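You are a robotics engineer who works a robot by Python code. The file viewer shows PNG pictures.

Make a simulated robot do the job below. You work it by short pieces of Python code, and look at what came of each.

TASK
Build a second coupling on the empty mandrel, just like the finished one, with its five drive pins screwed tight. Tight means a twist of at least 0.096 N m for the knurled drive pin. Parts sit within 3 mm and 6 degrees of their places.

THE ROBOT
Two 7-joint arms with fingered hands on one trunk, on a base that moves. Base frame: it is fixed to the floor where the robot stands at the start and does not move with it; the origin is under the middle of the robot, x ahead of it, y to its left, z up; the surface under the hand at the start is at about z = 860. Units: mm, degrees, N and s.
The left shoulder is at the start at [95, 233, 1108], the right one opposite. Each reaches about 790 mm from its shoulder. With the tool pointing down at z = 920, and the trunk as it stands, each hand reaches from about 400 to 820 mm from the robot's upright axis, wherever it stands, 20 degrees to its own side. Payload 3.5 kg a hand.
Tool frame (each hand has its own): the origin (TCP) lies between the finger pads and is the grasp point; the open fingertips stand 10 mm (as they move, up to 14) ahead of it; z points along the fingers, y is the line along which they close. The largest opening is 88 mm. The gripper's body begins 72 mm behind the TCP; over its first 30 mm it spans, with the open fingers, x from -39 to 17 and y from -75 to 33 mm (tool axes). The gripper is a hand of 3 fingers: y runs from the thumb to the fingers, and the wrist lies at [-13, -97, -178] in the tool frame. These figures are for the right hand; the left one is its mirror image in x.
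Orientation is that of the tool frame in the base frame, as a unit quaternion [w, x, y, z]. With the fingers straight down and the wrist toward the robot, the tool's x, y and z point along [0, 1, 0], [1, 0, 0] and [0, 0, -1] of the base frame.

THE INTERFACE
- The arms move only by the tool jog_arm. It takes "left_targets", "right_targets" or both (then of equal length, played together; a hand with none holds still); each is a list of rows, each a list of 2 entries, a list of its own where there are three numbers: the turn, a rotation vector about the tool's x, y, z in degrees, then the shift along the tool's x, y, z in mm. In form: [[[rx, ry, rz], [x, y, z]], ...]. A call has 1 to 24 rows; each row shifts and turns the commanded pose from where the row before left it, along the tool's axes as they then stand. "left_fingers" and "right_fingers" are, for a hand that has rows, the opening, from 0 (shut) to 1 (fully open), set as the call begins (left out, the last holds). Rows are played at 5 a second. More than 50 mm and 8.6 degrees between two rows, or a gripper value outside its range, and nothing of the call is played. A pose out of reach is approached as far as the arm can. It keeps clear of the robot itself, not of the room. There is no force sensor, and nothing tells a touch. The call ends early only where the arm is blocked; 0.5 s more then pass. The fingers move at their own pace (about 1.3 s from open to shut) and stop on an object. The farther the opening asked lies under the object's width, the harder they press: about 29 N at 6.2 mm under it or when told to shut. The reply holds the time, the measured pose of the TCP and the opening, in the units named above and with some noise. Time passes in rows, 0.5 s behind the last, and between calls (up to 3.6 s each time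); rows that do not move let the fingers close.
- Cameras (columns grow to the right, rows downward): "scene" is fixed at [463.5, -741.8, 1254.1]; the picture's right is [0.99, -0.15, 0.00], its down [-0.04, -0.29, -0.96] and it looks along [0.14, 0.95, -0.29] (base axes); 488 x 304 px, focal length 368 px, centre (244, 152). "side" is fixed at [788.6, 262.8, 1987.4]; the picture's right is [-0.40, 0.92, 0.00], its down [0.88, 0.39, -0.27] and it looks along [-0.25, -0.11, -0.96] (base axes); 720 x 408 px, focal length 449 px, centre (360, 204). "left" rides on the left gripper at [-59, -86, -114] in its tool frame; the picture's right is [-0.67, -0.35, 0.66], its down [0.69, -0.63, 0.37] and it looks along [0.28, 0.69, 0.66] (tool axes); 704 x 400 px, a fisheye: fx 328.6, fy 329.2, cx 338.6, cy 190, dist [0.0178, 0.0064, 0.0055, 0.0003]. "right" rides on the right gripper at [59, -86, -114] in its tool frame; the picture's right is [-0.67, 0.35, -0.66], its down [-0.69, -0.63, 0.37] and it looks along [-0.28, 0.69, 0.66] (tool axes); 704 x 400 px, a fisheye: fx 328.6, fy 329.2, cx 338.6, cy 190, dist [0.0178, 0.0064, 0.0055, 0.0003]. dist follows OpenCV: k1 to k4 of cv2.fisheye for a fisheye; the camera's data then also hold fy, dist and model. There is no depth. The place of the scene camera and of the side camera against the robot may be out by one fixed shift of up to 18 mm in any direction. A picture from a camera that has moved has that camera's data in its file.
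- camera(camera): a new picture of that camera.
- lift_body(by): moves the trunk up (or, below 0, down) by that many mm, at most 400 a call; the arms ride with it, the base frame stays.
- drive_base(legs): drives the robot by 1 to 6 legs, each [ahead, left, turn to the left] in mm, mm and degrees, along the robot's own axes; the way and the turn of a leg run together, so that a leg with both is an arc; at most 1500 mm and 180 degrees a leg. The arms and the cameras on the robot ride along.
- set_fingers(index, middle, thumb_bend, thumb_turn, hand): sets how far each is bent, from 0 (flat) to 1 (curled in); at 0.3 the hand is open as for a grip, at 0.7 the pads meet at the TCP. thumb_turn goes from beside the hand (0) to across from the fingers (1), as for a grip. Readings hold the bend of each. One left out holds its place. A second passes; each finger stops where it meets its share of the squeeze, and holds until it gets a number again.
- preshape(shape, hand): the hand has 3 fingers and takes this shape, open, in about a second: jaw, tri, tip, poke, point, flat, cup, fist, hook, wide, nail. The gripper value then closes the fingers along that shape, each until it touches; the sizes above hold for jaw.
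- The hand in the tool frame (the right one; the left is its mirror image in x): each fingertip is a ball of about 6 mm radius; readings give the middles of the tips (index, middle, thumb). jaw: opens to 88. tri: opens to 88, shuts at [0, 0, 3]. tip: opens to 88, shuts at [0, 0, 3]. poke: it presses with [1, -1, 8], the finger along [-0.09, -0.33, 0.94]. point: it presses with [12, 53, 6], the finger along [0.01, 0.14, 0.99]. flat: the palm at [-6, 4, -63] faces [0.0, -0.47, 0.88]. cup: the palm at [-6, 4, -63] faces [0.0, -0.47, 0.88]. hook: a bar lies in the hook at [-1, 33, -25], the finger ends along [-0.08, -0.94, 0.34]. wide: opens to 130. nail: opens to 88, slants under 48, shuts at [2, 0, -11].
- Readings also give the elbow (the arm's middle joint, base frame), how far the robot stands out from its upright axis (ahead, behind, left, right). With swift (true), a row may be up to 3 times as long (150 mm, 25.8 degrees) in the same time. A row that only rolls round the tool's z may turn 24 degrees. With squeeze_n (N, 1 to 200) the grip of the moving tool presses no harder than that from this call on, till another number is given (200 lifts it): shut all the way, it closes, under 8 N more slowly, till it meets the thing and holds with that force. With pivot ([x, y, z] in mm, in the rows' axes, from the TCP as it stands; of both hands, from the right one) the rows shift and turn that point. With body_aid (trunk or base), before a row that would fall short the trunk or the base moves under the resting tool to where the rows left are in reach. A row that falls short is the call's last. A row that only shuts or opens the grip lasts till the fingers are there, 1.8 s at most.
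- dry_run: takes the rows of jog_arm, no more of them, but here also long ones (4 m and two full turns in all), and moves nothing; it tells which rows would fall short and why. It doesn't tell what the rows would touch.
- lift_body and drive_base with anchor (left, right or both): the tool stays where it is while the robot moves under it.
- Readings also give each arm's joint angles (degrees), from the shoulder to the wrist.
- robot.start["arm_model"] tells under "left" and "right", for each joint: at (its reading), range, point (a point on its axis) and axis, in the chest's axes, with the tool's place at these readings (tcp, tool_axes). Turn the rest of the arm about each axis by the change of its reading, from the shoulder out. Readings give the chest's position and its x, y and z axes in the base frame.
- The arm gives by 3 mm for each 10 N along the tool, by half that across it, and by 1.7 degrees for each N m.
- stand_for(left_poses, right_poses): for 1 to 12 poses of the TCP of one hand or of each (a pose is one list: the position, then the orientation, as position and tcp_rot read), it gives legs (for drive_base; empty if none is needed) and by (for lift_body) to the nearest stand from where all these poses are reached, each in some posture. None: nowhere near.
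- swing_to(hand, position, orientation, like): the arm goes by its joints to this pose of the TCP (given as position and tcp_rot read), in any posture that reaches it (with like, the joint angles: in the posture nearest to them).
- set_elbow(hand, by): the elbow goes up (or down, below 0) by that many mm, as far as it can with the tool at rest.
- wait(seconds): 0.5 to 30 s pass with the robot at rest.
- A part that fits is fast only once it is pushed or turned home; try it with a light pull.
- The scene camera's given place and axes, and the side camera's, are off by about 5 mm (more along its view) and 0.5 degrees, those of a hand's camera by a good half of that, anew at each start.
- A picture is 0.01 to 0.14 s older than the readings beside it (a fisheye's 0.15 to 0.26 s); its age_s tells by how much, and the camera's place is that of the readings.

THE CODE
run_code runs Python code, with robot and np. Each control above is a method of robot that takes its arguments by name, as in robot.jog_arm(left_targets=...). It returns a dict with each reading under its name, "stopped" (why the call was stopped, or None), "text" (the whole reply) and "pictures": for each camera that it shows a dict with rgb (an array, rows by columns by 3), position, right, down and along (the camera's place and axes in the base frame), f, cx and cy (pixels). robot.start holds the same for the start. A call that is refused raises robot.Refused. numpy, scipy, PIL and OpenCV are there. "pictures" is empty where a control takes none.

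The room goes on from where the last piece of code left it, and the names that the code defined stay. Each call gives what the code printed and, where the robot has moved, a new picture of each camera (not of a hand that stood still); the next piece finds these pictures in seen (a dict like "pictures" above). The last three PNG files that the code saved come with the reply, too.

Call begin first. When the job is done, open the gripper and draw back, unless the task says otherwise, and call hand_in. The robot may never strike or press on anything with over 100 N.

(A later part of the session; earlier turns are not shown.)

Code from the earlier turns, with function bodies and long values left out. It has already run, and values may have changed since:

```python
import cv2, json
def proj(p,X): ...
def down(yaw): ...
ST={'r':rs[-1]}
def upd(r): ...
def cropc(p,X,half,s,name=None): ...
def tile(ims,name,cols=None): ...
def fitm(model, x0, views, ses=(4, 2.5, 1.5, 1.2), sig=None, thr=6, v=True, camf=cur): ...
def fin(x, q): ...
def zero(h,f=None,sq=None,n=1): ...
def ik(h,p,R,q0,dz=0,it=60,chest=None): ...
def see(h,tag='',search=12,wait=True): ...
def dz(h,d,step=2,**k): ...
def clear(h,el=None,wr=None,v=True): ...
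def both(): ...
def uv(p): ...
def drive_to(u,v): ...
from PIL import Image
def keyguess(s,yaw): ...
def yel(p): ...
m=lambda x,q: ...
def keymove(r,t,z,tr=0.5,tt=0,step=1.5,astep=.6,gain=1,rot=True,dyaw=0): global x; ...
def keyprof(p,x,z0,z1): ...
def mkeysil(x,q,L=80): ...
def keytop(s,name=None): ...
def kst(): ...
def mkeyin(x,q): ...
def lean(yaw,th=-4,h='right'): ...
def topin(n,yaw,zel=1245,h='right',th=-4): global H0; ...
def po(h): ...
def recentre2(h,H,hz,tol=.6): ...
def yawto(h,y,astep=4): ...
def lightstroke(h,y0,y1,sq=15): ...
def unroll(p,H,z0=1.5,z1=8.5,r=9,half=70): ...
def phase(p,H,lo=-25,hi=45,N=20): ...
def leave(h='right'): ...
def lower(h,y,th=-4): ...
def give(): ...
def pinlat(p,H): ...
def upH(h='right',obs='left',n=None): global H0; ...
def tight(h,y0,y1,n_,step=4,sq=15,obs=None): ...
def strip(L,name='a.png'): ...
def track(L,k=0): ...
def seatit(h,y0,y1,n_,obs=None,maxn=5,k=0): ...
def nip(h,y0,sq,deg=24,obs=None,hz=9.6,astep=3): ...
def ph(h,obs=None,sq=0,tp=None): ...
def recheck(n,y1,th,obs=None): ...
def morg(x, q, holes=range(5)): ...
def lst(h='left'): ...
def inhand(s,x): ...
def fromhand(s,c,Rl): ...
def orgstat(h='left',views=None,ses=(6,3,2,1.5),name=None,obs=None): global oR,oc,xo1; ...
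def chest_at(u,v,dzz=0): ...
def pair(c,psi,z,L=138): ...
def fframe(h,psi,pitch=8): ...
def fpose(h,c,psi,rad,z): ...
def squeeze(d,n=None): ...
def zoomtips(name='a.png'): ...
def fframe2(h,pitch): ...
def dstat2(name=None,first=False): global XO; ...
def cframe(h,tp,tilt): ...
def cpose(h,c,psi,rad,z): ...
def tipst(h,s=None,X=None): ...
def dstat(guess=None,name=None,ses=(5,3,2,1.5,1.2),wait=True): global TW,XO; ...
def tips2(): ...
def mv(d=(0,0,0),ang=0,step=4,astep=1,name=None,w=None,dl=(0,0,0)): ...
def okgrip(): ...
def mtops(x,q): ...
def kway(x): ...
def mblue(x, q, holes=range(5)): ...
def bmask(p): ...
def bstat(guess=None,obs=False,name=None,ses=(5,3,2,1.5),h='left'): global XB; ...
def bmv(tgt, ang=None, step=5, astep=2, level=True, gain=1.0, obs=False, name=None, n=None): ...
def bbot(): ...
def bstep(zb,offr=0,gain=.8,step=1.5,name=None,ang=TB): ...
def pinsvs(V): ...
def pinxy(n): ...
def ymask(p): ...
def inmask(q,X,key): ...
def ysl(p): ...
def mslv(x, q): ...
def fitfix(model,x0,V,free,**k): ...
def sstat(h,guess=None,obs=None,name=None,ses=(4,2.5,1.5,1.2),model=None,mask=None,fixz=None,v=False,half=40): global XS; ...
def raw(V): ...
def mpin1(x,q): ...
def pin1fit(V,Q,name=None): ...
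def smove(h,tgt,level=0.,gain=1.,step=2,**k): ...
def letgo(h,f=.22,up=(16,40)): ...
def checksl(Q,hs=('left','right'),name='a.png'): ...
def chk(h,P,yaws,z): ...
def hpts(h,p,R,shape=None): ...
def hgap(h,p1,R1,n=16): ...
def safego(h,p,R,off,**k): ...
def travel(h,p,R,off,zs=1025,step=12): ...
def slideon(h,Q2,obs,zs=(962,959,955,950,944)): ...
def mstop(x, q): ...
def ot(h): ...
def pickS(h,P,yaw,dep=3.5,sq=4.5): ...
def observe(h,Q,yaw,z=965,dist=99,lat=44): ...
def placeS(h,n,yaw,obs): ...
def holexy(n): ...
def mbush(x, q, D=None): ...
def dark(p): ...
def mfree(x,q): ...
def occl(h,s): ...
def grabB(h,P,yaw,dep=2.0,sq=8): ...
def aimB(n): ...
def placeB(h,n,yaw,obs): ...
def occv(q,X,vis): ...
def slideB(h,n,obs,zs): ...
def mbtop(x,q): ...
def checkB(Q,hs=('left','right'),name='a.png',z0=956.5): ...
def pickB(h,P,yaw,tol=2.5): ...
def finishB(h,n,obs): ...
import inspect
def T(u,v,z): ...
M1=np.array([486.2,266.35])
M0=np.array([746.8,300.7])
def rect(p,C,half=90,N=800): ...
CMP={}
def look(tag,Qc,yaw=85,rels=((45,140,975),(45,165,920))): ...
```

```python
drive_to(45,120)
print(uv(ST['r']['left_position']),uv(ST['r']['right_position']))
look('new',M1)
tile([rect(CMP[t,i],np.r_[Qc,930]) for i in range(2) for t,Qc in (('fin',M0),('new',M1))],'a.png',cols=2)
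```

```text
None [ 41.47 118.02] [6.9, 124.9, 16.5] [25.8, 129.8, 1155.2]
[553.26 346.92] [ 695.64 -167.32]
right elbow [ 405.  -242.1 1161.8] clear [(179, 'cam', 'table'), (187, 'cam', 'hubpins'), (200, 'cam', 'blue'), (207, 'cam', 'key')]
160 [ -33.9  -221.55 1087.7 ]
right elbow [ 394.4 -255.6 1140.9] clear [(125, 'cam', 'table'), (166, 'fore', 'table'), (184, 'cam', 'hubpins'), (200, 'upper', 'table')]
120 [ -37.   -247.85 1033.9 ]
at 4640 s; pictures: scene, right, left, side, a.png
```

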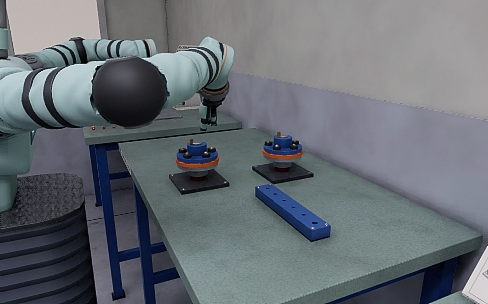

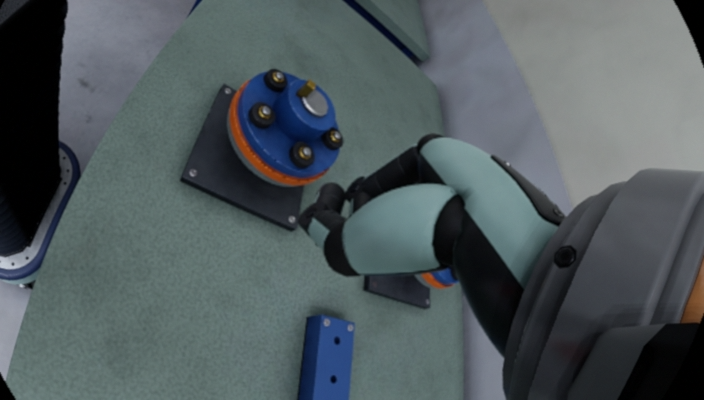

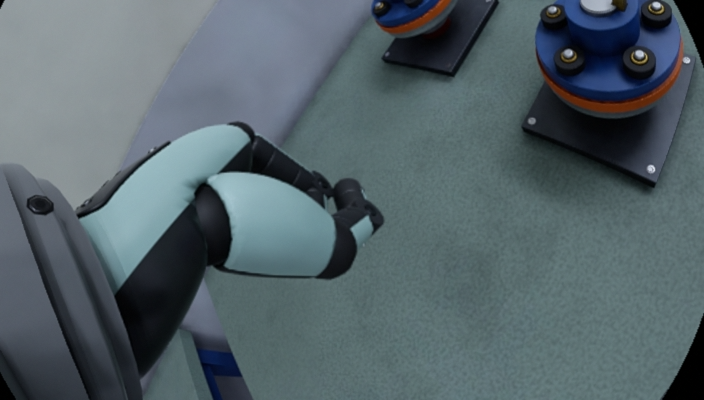

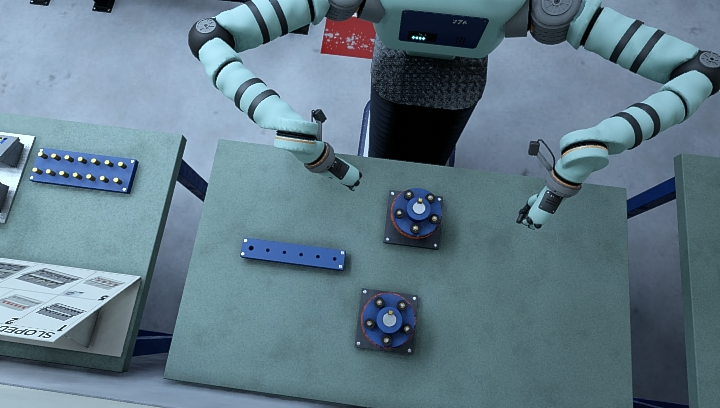

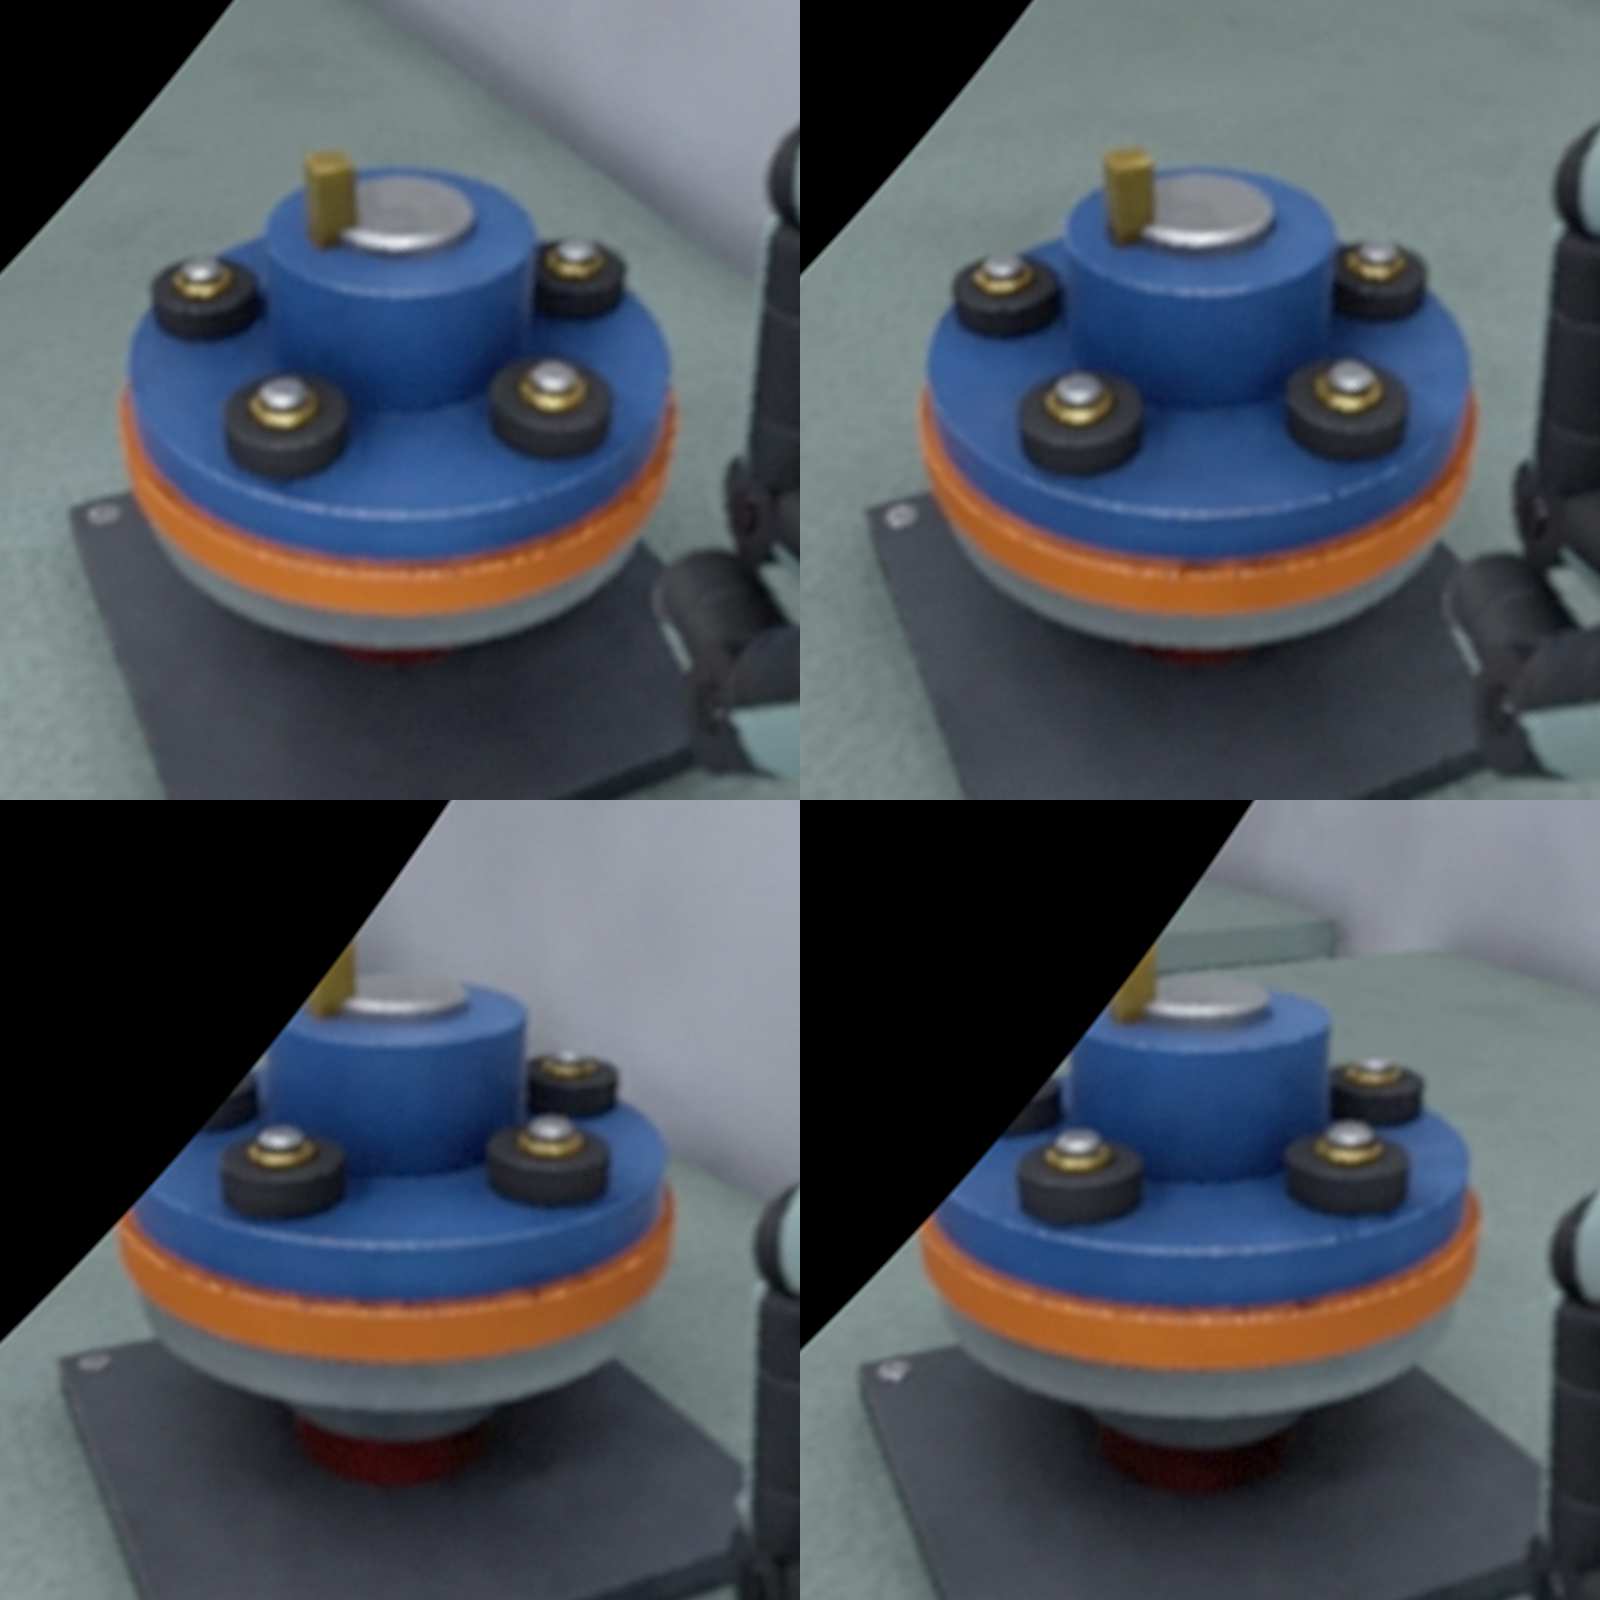

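```python
observe('left',np.r_[M1,0],-60,z=1000,dist=135)
R=down(85);travel('right',np.r_[M1,1010]-R@np.array([40,135,0]),R,np.zeros(3),zs=1040)
V=[dark(see(k,wait=(i==0))) for i,k in enumerate(('left','right'))]
for n in (1,2,3,4,5):
    x=fitm(mbtop,[*aimB(n)[:2],956.5],V,ses=(4,3,2,1.5),sig=[.25,.25,3],thr=3);print(n,x,'off pin',x[:2]-pinxy(n)[:2])
tile([rect(p,np.r_[M1,945],half=80) for p in raw(V)],'a.png')
```

```text
left elbow [ 162.3  634.4 1161. ] clear [(199, 'cam', 'hubpins'), (202, 'cam', 'table'), (210, 'cam', 'blue'), (216, 'cam', 'key')]
fit [528.03 277.54 957.25] n 49 med 0.16 sd [0.1  0.11 0.12]
1 [528.03 277.54 957.25] off pin [-0.79  0.5 ]
fit [489.37 310.12 956.87] n 36 med 0.24 sd [0.24 0.26 0.35]
2 [489.37 310.12 956.87] off pin [ 0.18 -0.06]
fit [445.58 282.91 957.15] n 72 med 0.19 sd [0.08 0.09 0.09]
3 [445.58 282.91 957.15] off pin [0.16 0.19]
fit [458.42 232.76 956.96] n 67 med 0.21 sd [0.08 0.1  0.1 ]
4 [458.42 232.76 956.96] off pin [0.41 0.14]
fit [509.08 229.04 957.13] n 20 med 0.13 sd [0.16 0.3  0.38]
5 [509.08 229.04 957.13] off pin [-0.47 -0.06]
at 4648 s; pictures: scene, right, left, side, a.png
```

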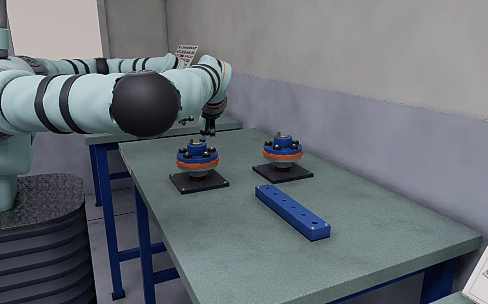

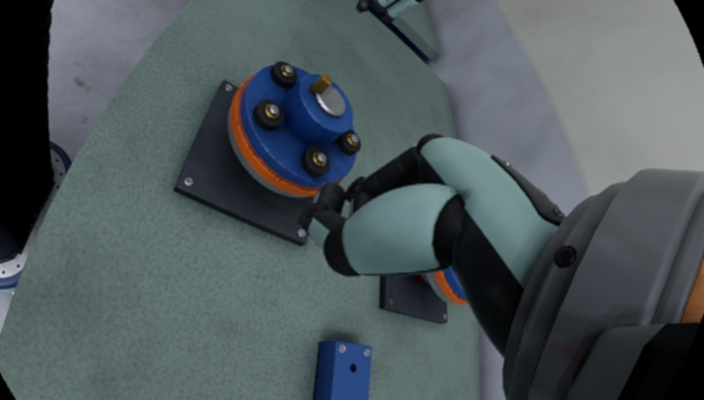

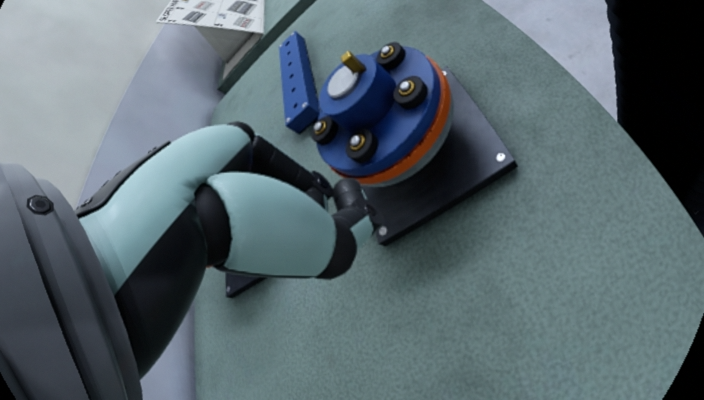

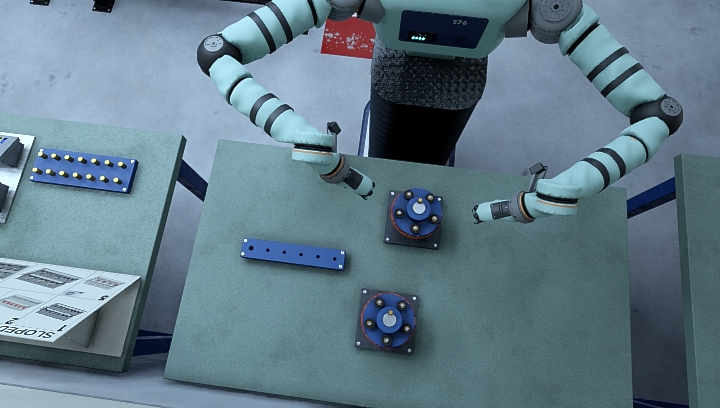

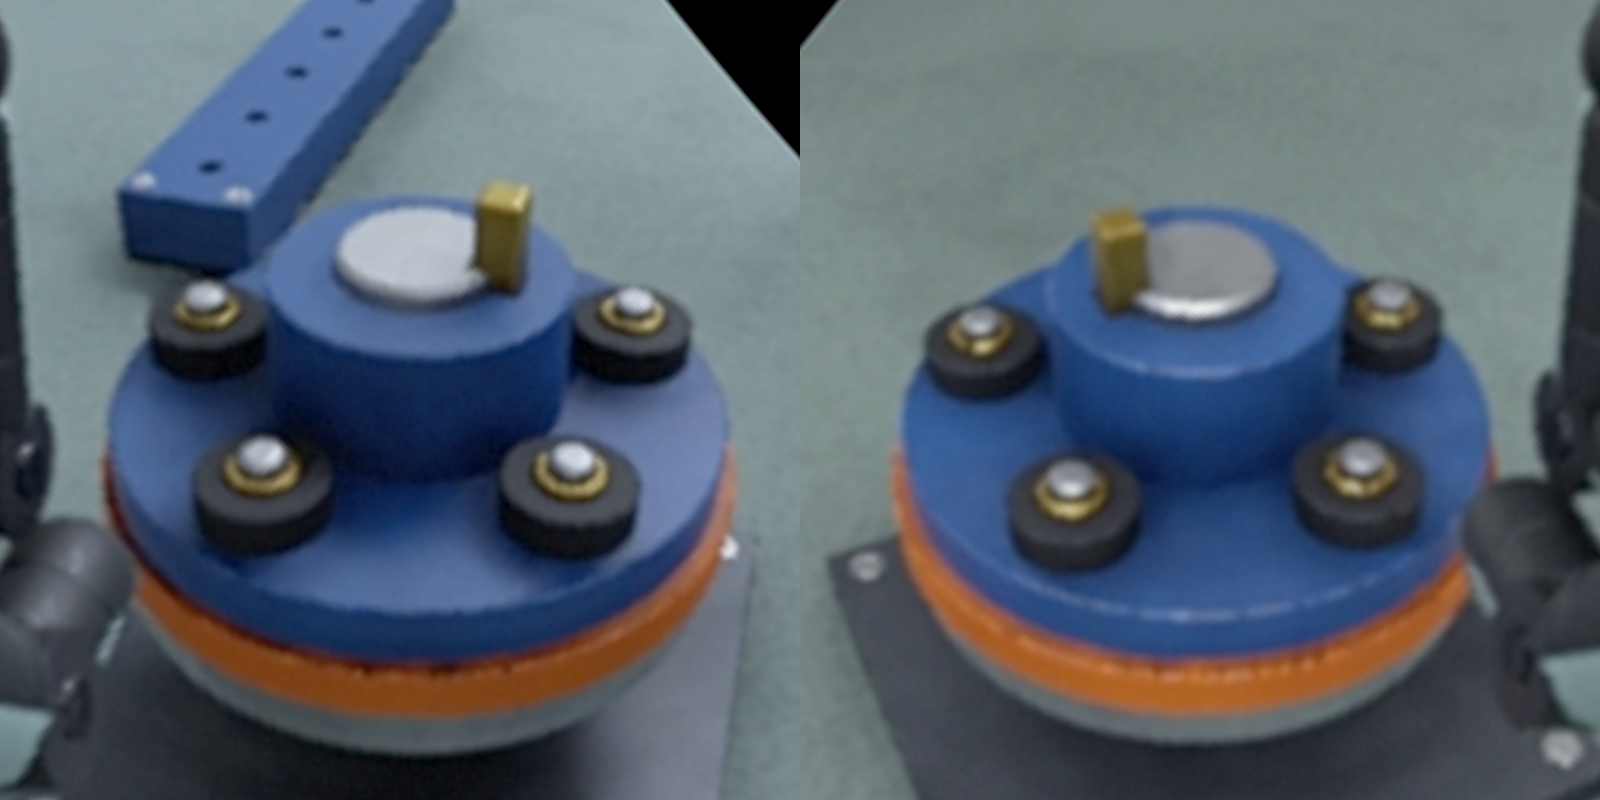

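```python
travel('left',T(520,350,1065),down(-25),np.zeros(3),zs=1065)
travel('right',T(520,-110,1065),down(57),np.zeros(3),zs=1065)
for h in ('left','right'):
    upd(robot.preshape(shape='jaw',hand=h));zero(h,1.0,n=6)
drive_to(-40,100)
upd(robot.wait(seconds=3))
r=ST['r'];print(r['left_position'],r['right_position'],r['left_gripper_width'],r['right_gripper_width'])
ims=[]
for c in ('side','scene'):
    a=robot.start['pictures'][c]['rgb'];b=robot.camera(camera=c)['pictures'][c]['rgb']
    ims+=[Image.fromarray(x).resize((860,int(860*x.shape[0]/x.shape[1])),Image.BICUBIC) for x in (a,b)]
tile(ims,'a.png',cols=2)
```

```text
None [-36.55 100.38] [-63.1, 86.2, 16.0] [-50.3, 88.6, 1153.5]
[329.0, 439.2, 1065.0] [453.7, -1.6, 1064.0] 87.7 88.1
at 4666 s; pictures: scene, right, left, side, a.png
```

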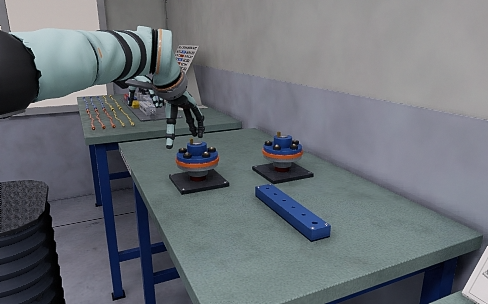

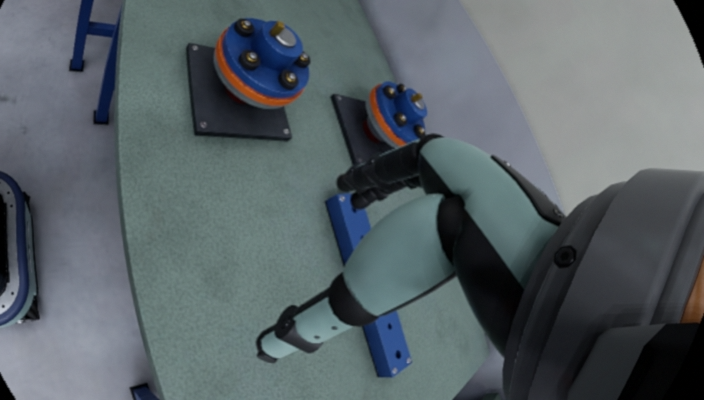

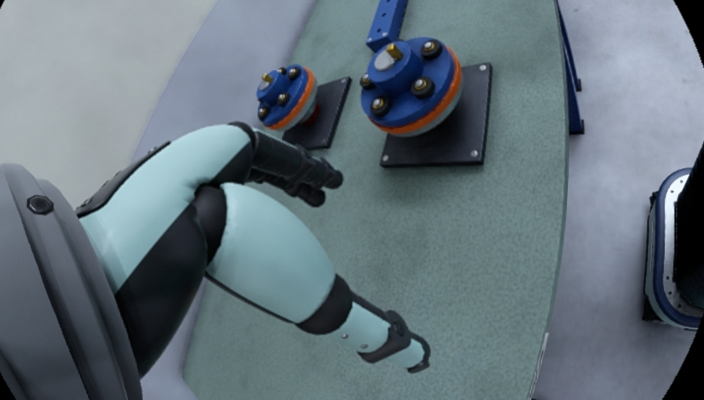

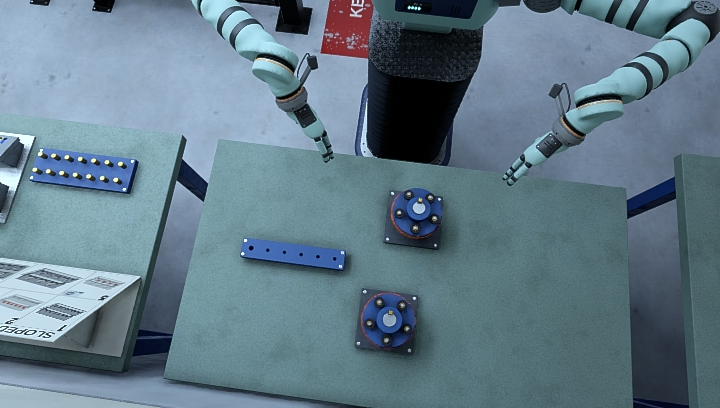

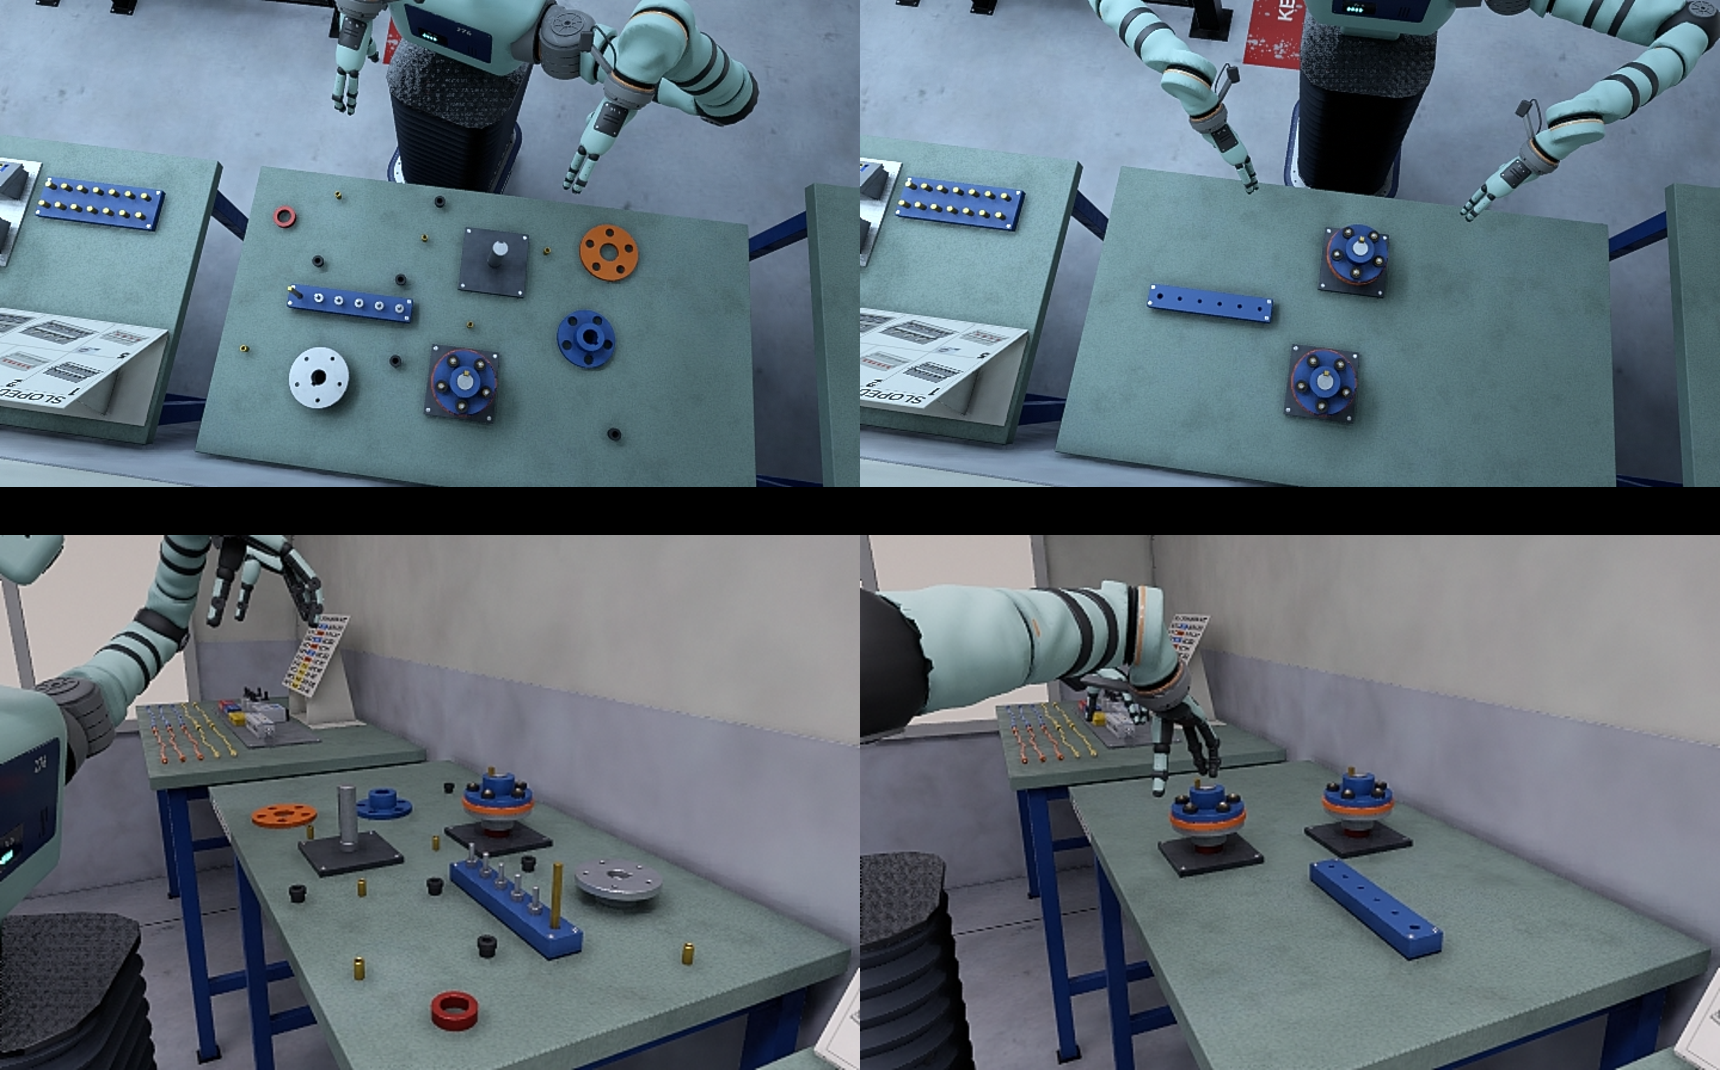

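Request:
hand_in()

```text
Handed in.
```

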